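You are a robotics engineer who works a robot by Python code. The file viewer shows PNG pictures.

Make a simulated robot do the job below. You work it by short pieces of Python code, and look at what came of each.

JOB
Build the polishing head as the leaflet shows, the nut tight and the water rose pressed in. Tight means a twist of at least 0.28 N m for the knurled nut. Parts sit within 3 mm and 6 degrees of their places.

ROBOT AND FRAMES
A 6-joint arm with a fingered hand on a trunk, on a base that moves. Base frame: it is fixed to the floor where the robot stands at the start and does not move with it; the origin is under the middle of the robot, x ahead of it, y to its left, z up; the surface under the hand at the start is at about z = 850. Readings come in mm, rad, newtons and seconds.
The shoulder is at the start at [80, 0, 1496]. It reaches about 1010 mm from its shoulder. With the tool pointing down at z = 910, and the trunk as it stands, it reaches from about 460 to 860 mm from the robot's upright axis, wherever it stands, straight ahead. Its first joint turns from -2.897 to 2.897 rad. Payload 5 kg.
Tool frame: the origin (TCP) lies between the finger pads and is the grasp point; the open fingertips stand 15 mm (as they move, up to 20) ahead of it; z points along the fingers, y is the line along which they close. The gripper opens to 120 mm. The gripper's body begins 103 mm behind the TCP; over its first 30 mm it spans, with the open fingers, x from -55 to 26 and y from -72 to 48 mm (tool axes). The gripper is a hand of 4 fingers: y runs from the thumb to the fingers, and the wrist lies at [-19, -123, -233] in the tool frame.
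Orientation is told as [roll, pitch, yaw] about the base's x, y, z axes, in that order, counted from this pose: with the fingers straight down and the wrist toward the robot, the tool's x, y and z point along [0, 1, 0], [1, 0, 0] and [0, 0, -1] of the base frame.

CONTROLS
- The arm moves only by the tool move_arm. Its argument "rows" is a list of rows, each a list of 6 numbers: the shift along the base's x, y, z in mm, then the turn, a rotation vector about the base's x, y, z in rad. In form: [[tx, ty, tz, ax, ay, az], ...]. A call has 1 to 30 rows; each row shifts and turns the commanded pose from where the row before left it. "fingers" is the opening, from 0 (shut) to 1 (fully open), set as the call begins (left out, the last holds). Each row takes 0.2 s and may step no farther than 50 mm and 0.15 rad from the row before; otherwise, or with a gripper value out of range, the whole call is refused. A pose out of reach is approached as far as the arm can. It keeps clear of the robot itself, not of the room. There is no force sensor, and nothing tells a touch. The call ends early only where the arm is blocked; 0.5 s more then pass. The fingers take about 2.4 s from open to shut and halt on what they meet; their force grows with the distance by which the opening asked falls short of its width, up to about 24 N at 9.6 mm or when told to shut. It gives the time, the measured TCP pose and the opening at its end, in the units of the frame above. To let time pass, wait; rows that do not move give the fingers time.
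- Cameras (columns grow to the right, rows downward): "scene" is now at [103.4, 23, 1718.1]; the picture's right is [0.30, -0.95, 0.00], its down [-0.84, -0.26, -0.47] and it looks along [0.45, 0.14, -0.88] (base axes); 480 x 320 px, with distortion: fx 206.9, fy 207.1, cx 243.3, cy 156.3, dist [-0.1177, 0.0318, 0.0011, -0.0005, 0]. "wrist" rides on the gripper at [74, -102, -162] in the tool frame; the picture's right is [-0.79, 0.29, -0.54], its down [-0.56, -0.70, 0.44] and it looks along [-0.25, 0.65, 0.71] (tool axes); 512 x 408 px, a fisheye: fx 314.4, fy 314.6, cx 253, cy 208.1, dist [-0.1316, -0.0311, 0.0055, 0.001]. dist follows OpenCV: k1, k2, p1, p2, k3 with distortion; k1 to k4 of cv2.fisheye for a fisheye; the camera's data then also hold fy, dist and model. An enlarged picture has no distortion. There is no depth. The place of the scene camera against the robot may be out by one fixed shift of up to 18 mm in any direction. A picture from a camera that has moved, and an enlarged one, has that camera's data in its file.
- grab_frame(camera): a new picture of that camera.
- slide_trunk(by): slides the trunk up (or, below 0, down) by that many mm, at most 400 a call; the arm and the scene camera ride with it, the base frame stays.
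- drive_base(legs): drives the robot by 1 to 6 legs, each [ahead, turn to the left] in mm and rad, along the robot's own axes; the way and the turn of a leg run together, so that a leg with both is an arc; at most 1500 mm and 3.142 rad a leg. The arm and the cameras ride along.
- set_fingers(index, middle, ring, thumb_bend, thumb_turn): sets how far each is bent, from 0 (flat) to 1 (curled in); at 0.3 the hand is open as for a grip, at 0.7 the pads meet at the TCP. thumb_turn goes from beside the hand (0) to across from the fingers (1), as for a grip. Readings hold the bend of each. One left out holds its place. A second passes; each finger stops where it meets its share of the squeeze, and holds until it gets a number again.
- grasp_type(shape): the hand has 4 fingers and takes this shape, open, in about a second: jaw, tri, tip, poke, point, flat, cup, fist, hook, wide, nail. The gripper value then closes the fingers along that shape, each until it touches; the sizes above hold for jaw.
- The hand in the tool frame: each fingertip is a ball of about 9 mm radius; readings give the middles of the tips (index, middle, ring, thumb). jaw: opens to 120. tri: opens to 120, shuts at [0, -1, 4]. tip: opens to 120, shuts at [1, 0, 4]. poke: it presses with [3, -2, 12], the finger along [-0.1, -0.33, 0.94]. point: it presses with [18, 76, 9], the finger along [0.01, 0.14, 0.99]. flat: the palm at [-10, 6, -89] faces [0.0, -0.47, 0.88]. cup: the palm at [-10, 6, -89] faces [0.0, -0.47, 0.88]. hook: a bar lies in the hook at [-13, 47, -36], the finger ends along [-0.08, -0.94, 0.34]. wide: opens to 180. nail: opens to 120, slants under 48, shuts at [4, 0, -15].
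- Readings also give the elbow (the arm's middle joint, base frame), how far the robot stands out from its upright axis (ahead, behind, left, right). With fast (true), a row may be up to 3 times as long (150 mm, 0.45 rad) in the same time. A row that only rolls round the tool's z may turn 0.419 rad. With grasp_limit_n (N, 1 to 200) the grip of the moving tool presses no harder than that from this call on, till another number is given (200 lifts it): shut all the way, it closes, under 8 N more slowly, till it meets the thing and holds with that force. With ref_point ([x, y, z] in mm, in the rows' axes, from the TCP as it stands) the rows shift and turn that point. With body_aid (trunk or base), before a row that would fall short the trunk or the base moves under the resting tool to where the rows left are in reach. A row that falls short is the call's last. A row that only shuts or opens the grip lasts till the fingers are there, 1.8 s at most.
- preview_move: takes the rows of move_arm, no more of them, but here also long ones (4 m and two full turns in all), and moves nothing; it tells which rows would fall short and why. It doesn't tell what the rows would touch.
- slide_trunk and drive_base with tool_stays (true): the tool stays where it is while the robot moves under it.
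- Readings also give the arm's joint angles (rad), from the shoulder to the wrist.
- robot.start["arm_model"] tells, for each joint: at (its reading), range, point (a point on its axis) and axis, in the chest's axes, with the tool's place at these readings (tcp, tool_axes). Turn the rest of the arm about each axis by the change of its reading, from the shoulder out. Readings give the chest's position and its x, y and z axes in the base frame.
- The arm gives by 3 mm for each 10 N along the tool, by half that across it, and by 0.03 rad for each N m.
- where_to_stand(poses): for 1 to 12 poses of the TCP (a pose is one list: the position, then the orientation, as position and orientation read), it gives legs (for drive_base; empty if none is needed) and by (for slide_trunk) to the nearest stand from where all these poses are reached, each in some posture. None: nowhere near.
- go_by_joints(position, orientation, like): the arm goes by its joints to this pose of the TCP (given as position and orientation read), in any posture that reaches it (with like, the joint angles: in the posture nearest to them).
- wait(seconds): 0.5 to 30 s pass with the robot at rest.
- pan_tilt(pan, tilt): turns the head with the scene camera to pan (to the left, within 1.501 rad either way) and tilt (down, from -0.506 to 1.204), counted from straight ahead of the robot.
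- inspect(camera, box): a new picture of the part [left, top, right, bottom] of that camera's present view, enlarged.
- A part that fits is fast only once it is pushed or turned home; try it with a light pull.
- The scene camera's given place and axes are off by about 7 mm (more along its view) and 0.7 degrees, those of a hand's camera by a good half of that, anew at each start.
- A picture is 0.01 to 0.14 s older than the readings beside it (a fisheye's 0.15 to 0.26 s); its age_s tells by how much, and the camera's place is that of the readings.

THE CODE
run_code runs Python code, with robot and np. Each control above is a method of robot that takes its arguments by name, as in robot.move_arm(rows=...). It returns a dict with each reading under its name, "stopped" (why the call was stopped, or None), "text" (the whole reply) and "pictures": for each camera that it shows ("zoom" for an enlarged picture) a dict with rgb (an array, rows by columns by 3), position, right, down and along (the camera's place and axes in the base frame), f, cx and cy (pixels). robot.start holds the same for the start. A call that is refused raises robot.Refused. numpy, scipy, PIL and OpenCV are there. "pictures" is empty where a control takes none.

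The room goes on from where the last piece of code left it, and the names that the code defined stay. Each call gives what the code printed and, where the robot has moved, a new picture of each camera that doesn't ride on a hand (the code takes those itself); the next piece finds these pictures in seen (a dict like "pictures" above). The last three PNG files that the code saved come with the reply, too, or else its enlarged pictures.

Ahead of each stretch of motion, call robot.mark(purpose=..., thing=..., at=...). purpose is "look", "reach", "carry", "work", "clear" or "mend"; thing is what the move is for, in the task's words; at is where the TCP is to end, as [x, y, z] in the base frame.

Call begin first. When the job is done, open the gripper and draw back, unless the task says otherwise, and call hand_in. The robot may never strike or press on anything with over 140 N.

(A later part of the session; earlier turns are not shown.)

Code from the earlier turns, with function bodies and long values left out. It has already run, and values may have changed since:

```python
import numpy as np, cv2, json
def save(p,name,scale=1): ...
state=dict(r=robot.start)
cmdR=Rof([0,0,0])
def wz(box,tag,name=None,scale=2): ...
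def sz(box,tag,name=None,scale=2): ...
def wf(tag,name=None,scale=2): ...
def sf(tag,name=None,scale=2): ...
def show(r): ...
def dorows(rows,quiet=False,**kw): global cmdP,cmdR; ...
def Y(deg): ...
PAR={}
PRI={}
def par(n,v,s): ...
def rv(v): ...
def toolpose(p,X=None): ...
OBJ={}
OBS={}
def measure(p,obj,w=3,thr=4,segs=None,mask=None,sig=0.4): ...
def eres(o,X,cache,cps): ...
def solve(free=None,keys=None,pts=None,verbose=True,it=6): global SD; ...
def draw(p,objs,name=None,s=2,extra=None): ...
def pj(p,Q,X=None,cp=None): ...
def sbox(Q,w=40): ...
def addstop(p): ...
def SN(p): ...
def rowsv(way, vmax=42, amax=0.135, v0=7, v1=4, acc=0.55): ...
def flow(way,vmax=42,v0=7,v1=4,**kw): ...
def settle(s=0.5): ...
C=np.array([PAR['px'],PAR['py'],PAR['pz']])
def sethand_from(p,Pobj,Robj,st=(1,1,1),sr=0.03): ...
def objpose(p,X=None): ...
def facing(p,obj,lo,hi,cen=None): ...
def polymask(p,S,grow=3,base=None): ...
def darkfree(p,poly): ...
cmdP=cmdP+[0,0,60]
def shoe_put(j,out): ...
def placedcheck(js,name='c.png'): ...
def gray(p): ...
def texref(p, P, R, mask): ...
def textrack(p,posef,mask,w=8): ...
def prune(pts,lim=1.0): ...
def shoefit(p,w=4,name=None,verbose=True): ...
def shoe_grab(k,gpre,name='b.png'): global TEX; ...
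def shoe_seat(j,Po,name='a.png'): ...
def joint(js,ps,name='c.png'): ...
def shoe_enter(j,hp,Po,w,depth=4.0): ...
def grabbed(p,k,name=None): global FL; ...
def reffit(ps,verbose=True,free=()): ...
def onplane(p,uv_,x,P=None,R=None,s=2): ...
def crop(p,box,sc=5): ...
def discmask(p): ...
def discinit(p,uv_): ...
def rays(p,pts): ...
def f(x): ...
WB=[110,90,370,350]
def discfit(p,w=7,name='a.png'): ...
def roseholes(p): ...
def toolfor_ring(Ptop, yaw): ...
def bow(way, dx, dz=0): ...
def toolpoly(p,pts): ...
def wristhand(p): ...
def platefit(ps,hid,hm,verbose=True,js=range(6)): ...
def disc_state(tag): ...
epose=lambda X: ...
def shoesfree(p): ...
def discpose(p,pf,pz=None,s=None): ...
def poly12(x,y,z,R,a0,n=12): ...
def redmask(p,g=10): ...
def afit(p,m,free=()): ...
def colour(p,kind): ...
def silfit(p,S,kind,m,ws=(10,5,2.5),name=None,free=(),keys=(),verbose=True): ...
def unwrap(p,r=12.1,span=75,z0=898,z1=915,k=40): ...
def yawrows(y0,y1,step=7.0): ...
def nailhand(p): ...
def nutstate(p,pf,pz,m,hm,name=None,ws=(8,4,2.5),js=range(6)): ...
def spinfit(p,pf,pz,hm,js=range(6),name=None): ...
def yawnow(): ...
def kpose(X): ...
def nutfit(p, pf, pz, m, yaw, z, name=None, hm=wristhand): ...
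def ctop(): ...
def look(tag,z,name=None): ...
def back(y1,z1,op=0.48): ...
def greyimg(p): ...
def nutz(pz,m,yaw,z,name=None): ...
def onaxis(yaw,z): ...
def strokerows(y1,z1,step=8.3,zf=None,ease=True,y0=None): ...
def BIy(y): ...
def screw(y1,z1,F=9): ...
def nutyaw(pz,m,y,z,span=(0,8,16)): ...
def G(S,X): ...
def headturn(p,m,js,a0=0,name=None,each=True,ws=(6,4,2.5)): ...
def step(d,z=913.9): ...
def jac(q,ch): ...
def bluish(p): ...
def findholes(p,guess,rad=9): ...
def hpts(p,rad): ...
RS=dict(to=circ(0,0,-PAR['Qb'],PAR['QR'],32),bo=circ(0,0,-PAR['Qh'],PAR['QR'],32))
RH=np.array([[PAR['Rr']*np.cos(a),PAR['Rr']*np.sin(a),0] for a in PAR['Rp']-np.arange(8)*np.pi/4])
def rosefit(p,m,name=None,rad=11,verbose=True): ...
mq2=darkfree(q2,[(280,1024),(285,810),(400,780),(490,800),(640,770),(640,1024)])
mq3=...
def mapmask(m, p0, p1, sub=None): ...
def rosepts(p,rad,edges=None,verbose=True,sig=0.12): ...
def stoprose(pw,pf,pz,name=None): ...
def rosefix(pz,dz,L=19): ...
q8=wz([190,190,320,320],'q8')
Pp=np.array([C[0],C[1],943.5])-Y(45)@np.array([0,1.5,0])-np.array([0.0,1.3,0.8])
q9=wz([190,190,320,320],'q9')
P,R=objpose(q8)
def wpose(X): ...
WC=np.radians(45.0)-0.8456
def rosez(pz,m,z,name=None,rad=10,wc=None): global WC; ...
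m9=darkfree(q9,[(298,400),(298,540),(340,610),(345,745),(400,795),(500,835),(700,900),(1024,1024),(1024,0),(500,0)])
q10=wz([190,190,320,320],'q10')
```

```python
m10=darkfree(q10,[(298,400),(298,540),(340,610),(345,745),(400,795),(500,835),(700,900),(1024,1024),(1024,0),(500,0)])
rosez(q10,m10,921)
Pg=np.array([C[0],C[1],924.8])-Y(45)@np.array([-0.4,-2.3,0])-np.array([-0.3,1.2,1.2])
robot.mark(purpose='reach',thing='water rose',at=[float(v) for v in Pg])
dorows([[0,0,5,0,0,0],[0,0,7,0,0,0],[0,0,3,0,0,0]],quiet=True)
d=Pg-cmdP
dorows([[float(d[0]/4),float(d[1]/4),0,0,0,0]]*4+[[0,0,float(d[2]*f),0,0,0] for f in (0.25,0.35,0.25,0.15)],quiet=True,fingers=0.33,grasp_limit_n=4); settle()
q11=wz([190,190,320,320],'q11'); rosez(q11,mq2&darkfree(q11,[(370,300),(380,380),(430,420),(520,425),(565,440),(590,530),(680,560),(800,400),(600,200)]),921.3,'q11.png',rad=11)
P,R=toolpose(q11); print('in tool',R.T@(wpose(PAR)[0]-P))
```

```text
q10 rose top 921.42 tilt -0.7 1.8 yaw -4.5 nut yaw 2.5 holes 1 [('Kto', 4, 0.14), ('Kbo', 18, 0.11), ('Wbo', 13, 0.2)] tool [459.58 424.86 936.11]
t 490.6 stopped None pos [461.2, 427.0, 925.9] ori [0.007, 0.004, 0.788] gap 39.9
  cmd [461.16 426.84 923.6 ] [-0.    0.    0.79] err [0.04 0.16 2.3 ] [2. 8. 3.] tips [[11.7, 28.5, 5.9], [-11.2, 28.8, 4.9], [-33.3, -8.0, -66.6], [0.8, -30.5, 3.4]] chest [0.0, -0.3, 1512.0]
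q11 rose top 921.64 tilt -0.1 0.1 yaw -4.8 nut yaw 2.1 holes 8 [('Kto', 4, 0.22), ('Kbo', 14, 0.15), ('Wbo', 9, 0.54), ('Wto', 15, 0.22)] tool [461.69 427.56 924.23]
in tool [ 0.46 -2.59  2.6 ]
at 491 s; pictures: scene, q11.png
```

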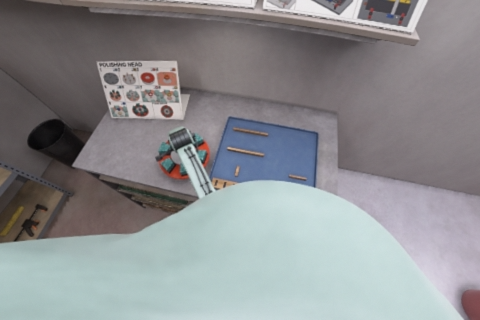

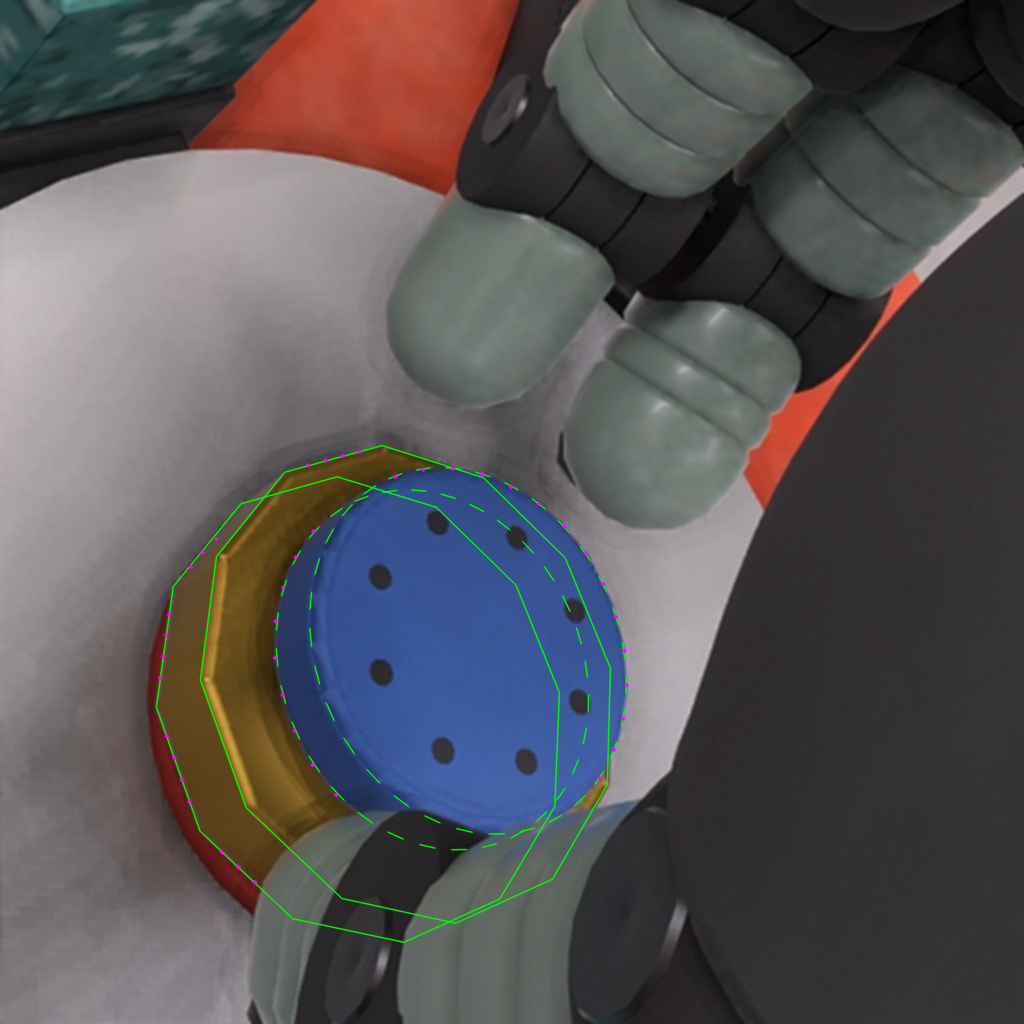

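```python
robot.mark(purpose='work',thing='water rose',at=[461.,427.,929.])
dorows([[0]*6],quiet=True,fingers=0.0,grasp_limit_n=4); r=state['r']; show(r)
dorows([[0,0,1.3,0,0,0],[0,0,1.4,0,0,0],[0,0,1.3,0,0,0]],quiet=True); settle()
q12=wz([190,190,320,320],'q12'); rosez(q12,mq3,922,'q12.png',rad=11)
P,R=toolpose(q12); print('in tool',R.T@(wpose(PAR)[0]-P))
```

```text
t 492.1 stopped None pos [461.3, 427.5, 926.0] ori [0.007, 0.004, 0.788] gap 27.0
  cmd [461.16 426.84 923.6 ] [-0.    0.    0.79] err [0.14 0.66 2.4 ] [2. 8. 3.] tips [[11.7, 18.4, 4.5], [-11.1, 22.2, 4.9], [-32.4, -7.5, -69.2], [0.1, -26.1, 2.9]] chest [-0.1, -0.3, 1512.0]
t 493.7 stopped None pos [459.6, 427.3, 928.1] ori [0.007, 0.004, 0.788] gap 25.5
  cmd [461.16 426.84 927.6 ] [-0.    0.    0.79] err [-1.56  0.46  0.5 ] [2. 8. 3.] tips [[13.3, 17.9, 5.4], [-10.9, 18.9, 4.0], [-32.8, -6.6, -73.5], [0.3, -24.7, 3.7]] chest [-0.1, -0.3, 1512.0]
q12 rose top 921.71 tilt -0.0 0.1 yaw -4.8 nut yaw 2.0 holes 6 [('Kto', 4, 0.11), ('Kbo', 15, 0.2), ('Wbo', 8, 0.48), ('Wto', 10, 0.32)] tool [461.47 428.15 927.89]
in tool [-0.08 -2.84  6.19]
at 494 s; pictures: scene, q12.png
```

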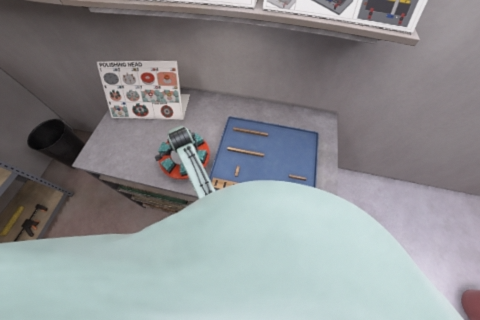

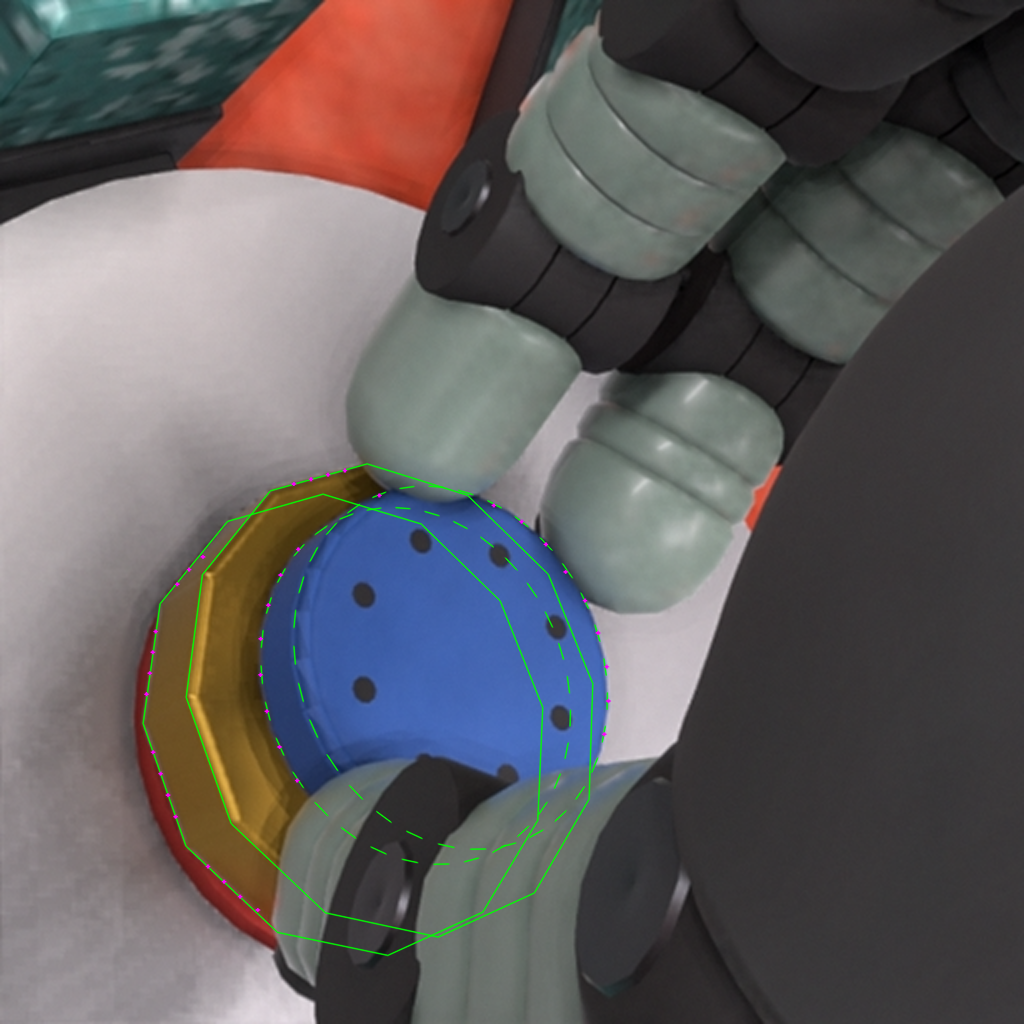

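```python
Pe=np.array([520.,230.,1010.])
way=[(cmdP+[0,0,30],cmdR),(cmdP+[8,-15,58],cmdR),(cmdP+[30,-80,78],cmdR),(Pe,cmdR)]
rows=rowsv(way,v0=3,v1=8); t=robot.preview_move(rows=rows)['text']; print(t); assert t.startswith('every row')
P=cmdP.copy()
for w in rows: P=P+w[:3]; print(np.round(P),end=' ')
robot.mark(purpose='clear',thing='polishing head',at=[float(v) for v in Pe])
dorows(rows,quiet=True,fingers=1.0,grasp_limit_n=200); settle()
sJ=sz(sbox(C+[0,0,15],40),'sJ','sJ.png',2); sK=sf('sK','sK.png',2)
wl=wf('wl','wl.png',2)
```

```text
every row is in reach
fingertips at the last pose, as now bent (base frame): [[524.0, 252.0, 1006.0], [541.0, 237.0, 1007.0], [538.0, 203.0, 1084.0], [502.0, 214.0, 1008.0]]
[461. 427. 932.] [461. 427. 941.] [462. 426. 959.] [471. 407. 987.] [484. 369. 999.] [ 495.  330. 1006.] [ 505.  289. 1008.] [ 513.  258. 1009.] [ 517.  240. 1010.] [ 520.  230. 1010.] t 496.5 stopped None pos [519.4, 229.8, 1010.7] ori [0.007, 0.004, 0.788] gap 118.4
  cmd [ 520.  230. 1010.] [-0.    0.    0.79] err [-0.6 -0.2  0.7] [2. 8. 3.] tips [[12.2, 66.6, 4.9], [-11.3, 67.4, 5.1], [-33.3, -8.4, -66.1], [-0.2, -70.0, 2.2]] chest [0.0, -0.5, 1512.0]
at 497 s; pictures: scene, sJ.png, sK.png, wl.png
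```

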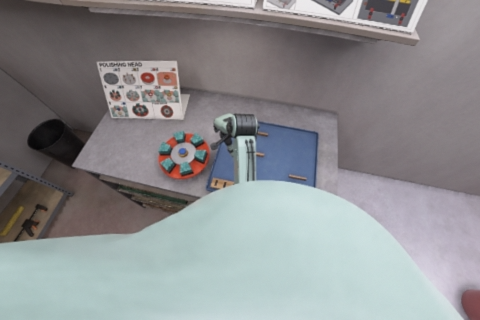

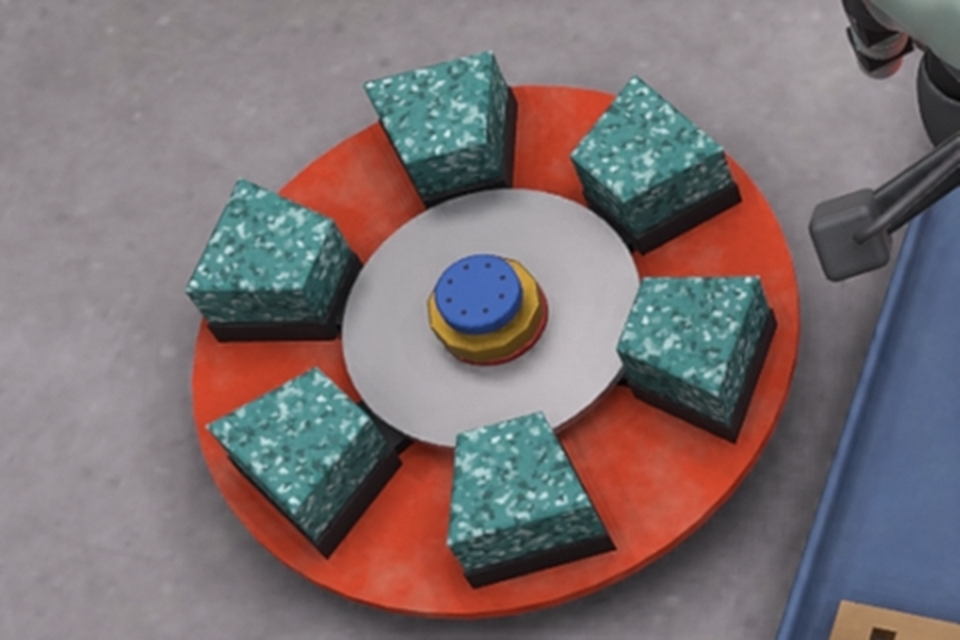

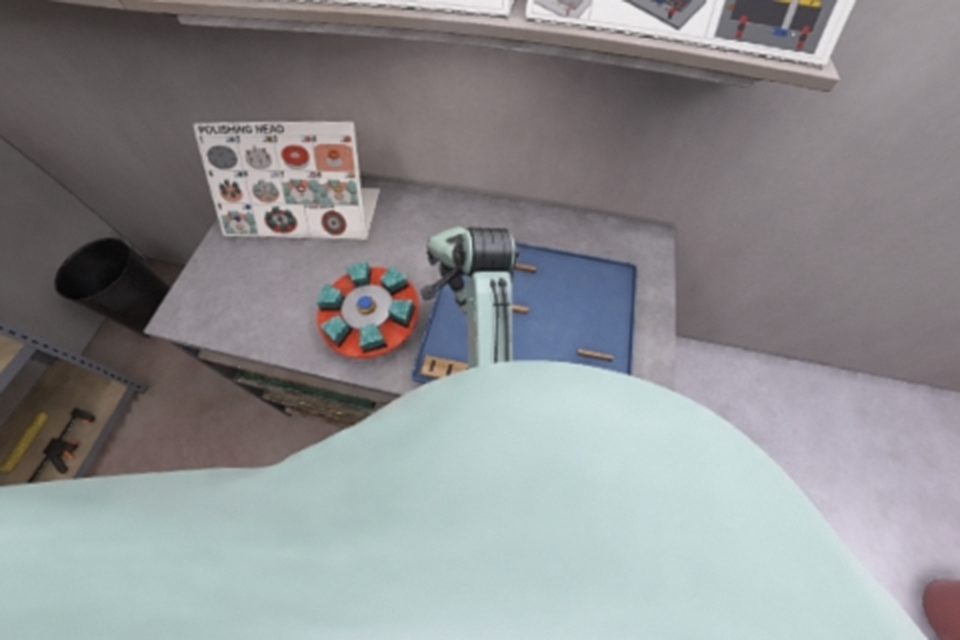

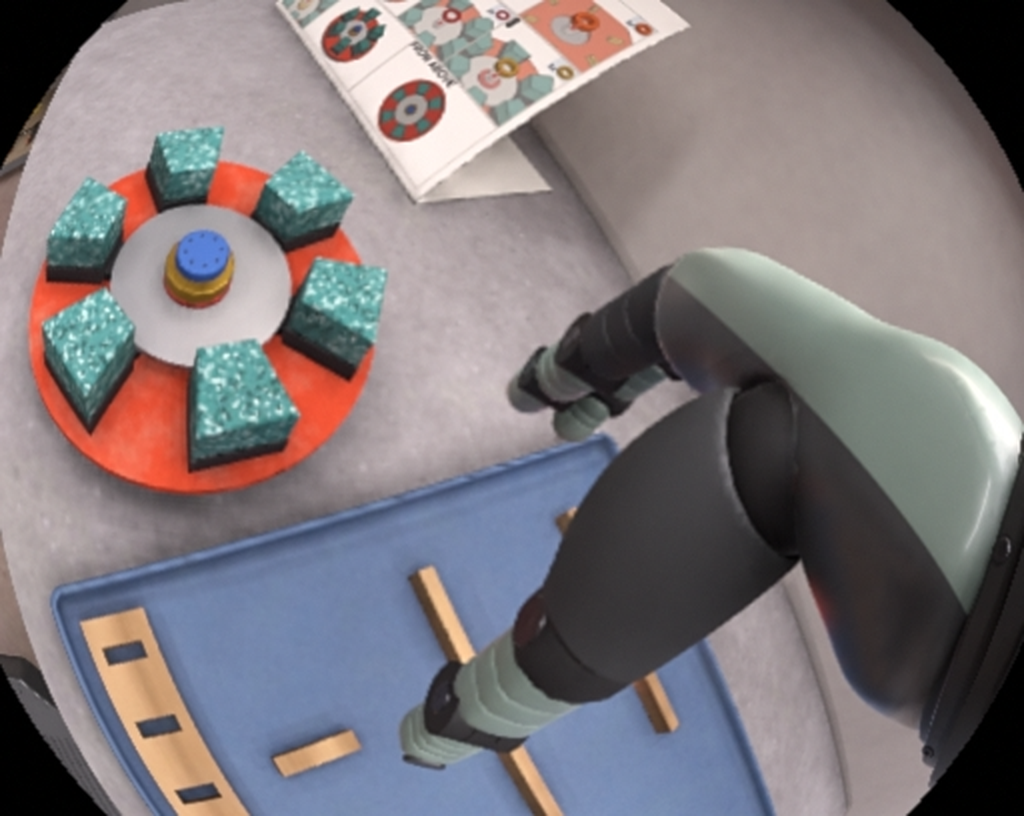

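```python
w1=wz([10,55,200,250],'w1'); w2=wz([72,105,128,161],'w2')
headturn(w1,None,range(6),0,'w1.png'); headturn(sJ,None,range(6),0)
rosez(w2,np.ones(w2['rgb'].shape[:2],bool),921.5,'w2.png',rad=9); save(w2,'w2raw.png',2)
```

```text
w1 head turn 0.19 deg, shift -0.5 0.1
sJ head turn 0.08 deg, shift -0.4 0.3
w2 rose top 921.36 tilt 0.1 0.0 yaw -4.8 nut yaw 2.0 holes 8 [('Kto', 8, 0.13), ('Kbo', 20, 0.24), ('Wbo', 13, 0.28), ('Wto', 15, 0.4)] tool [ 519.53  232.14 1009.28]
at 497 s; pictures: w1.png, w2.png, w2raw.png
```

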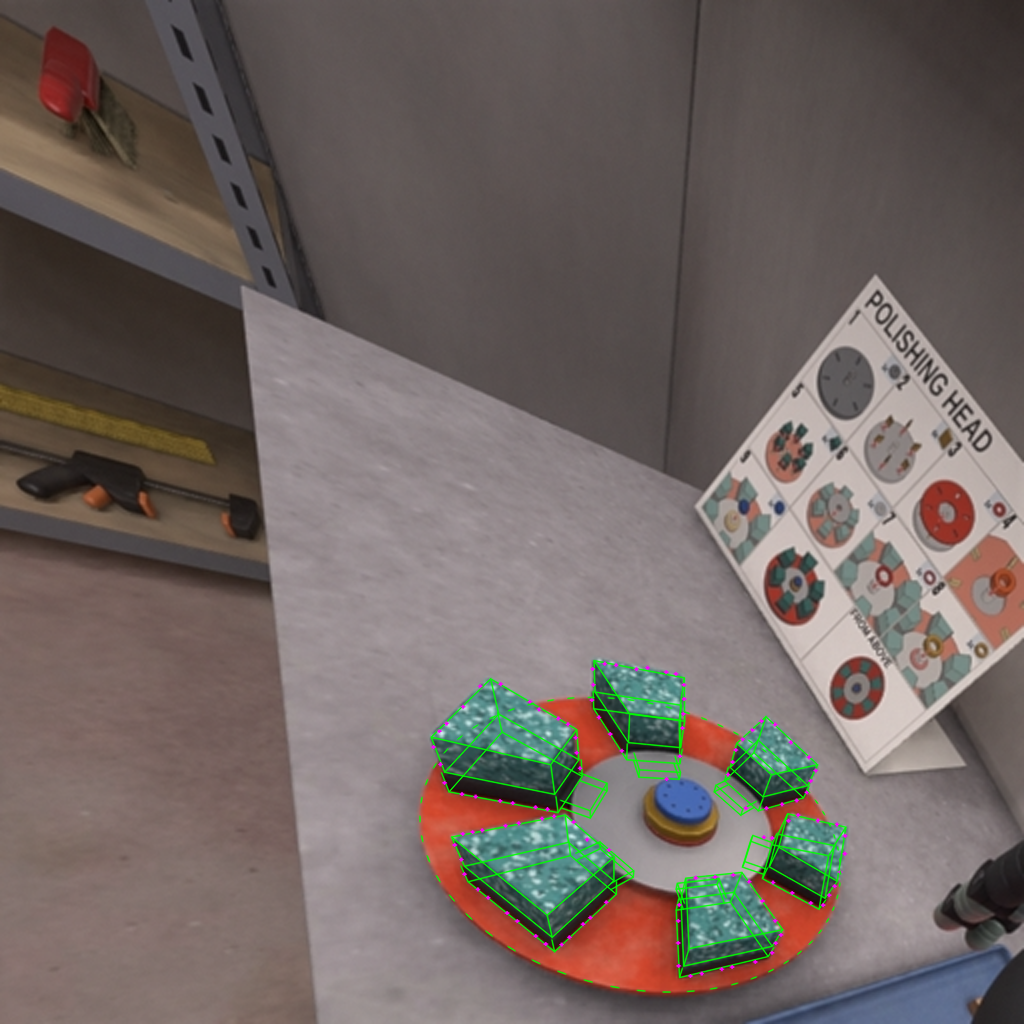

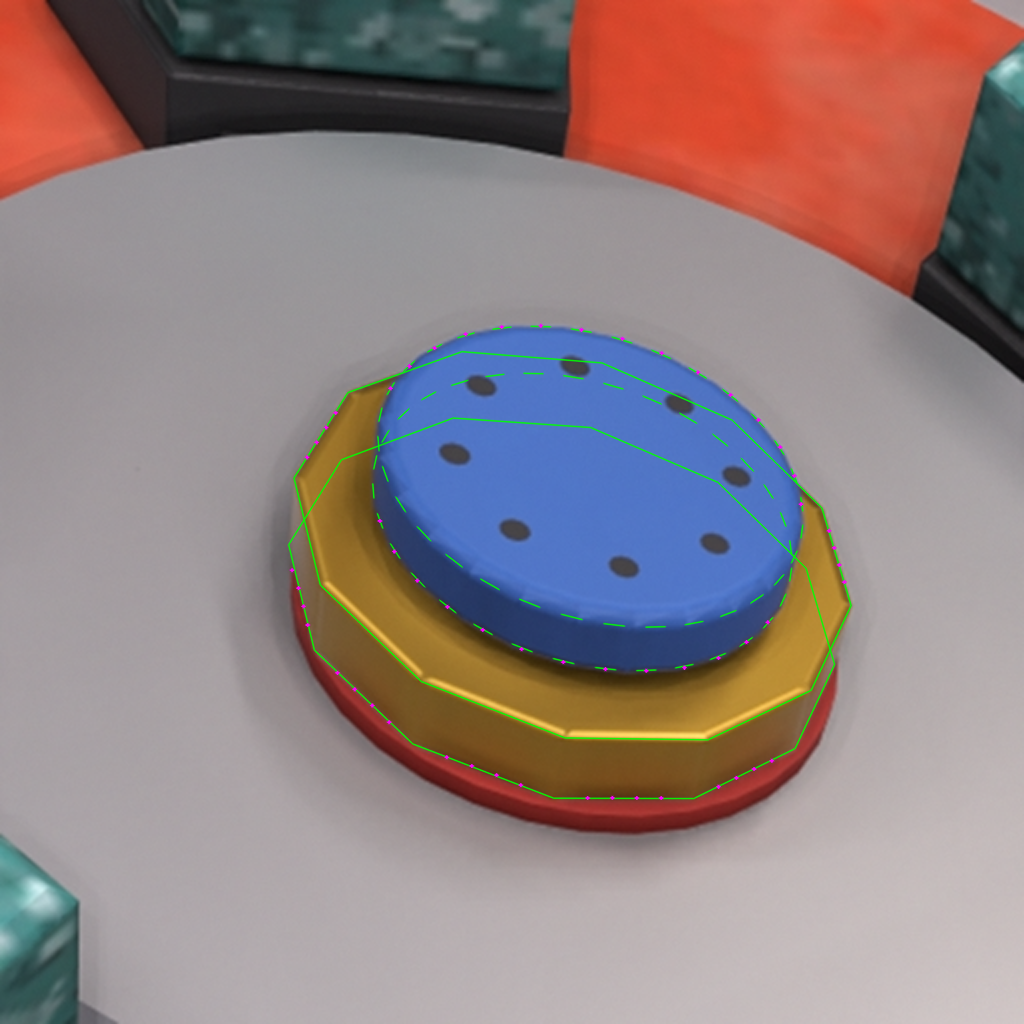

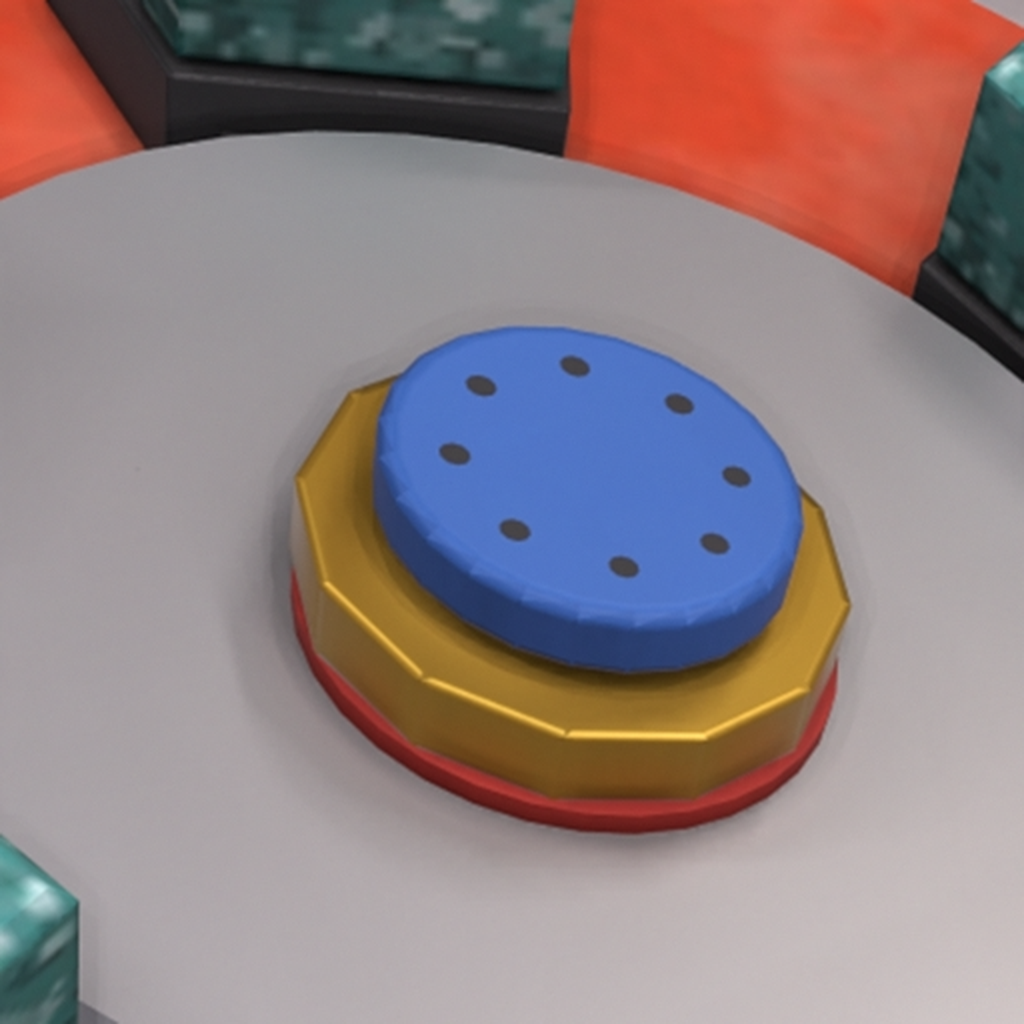

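Request:
hand_in()

```text
Handed in.
```

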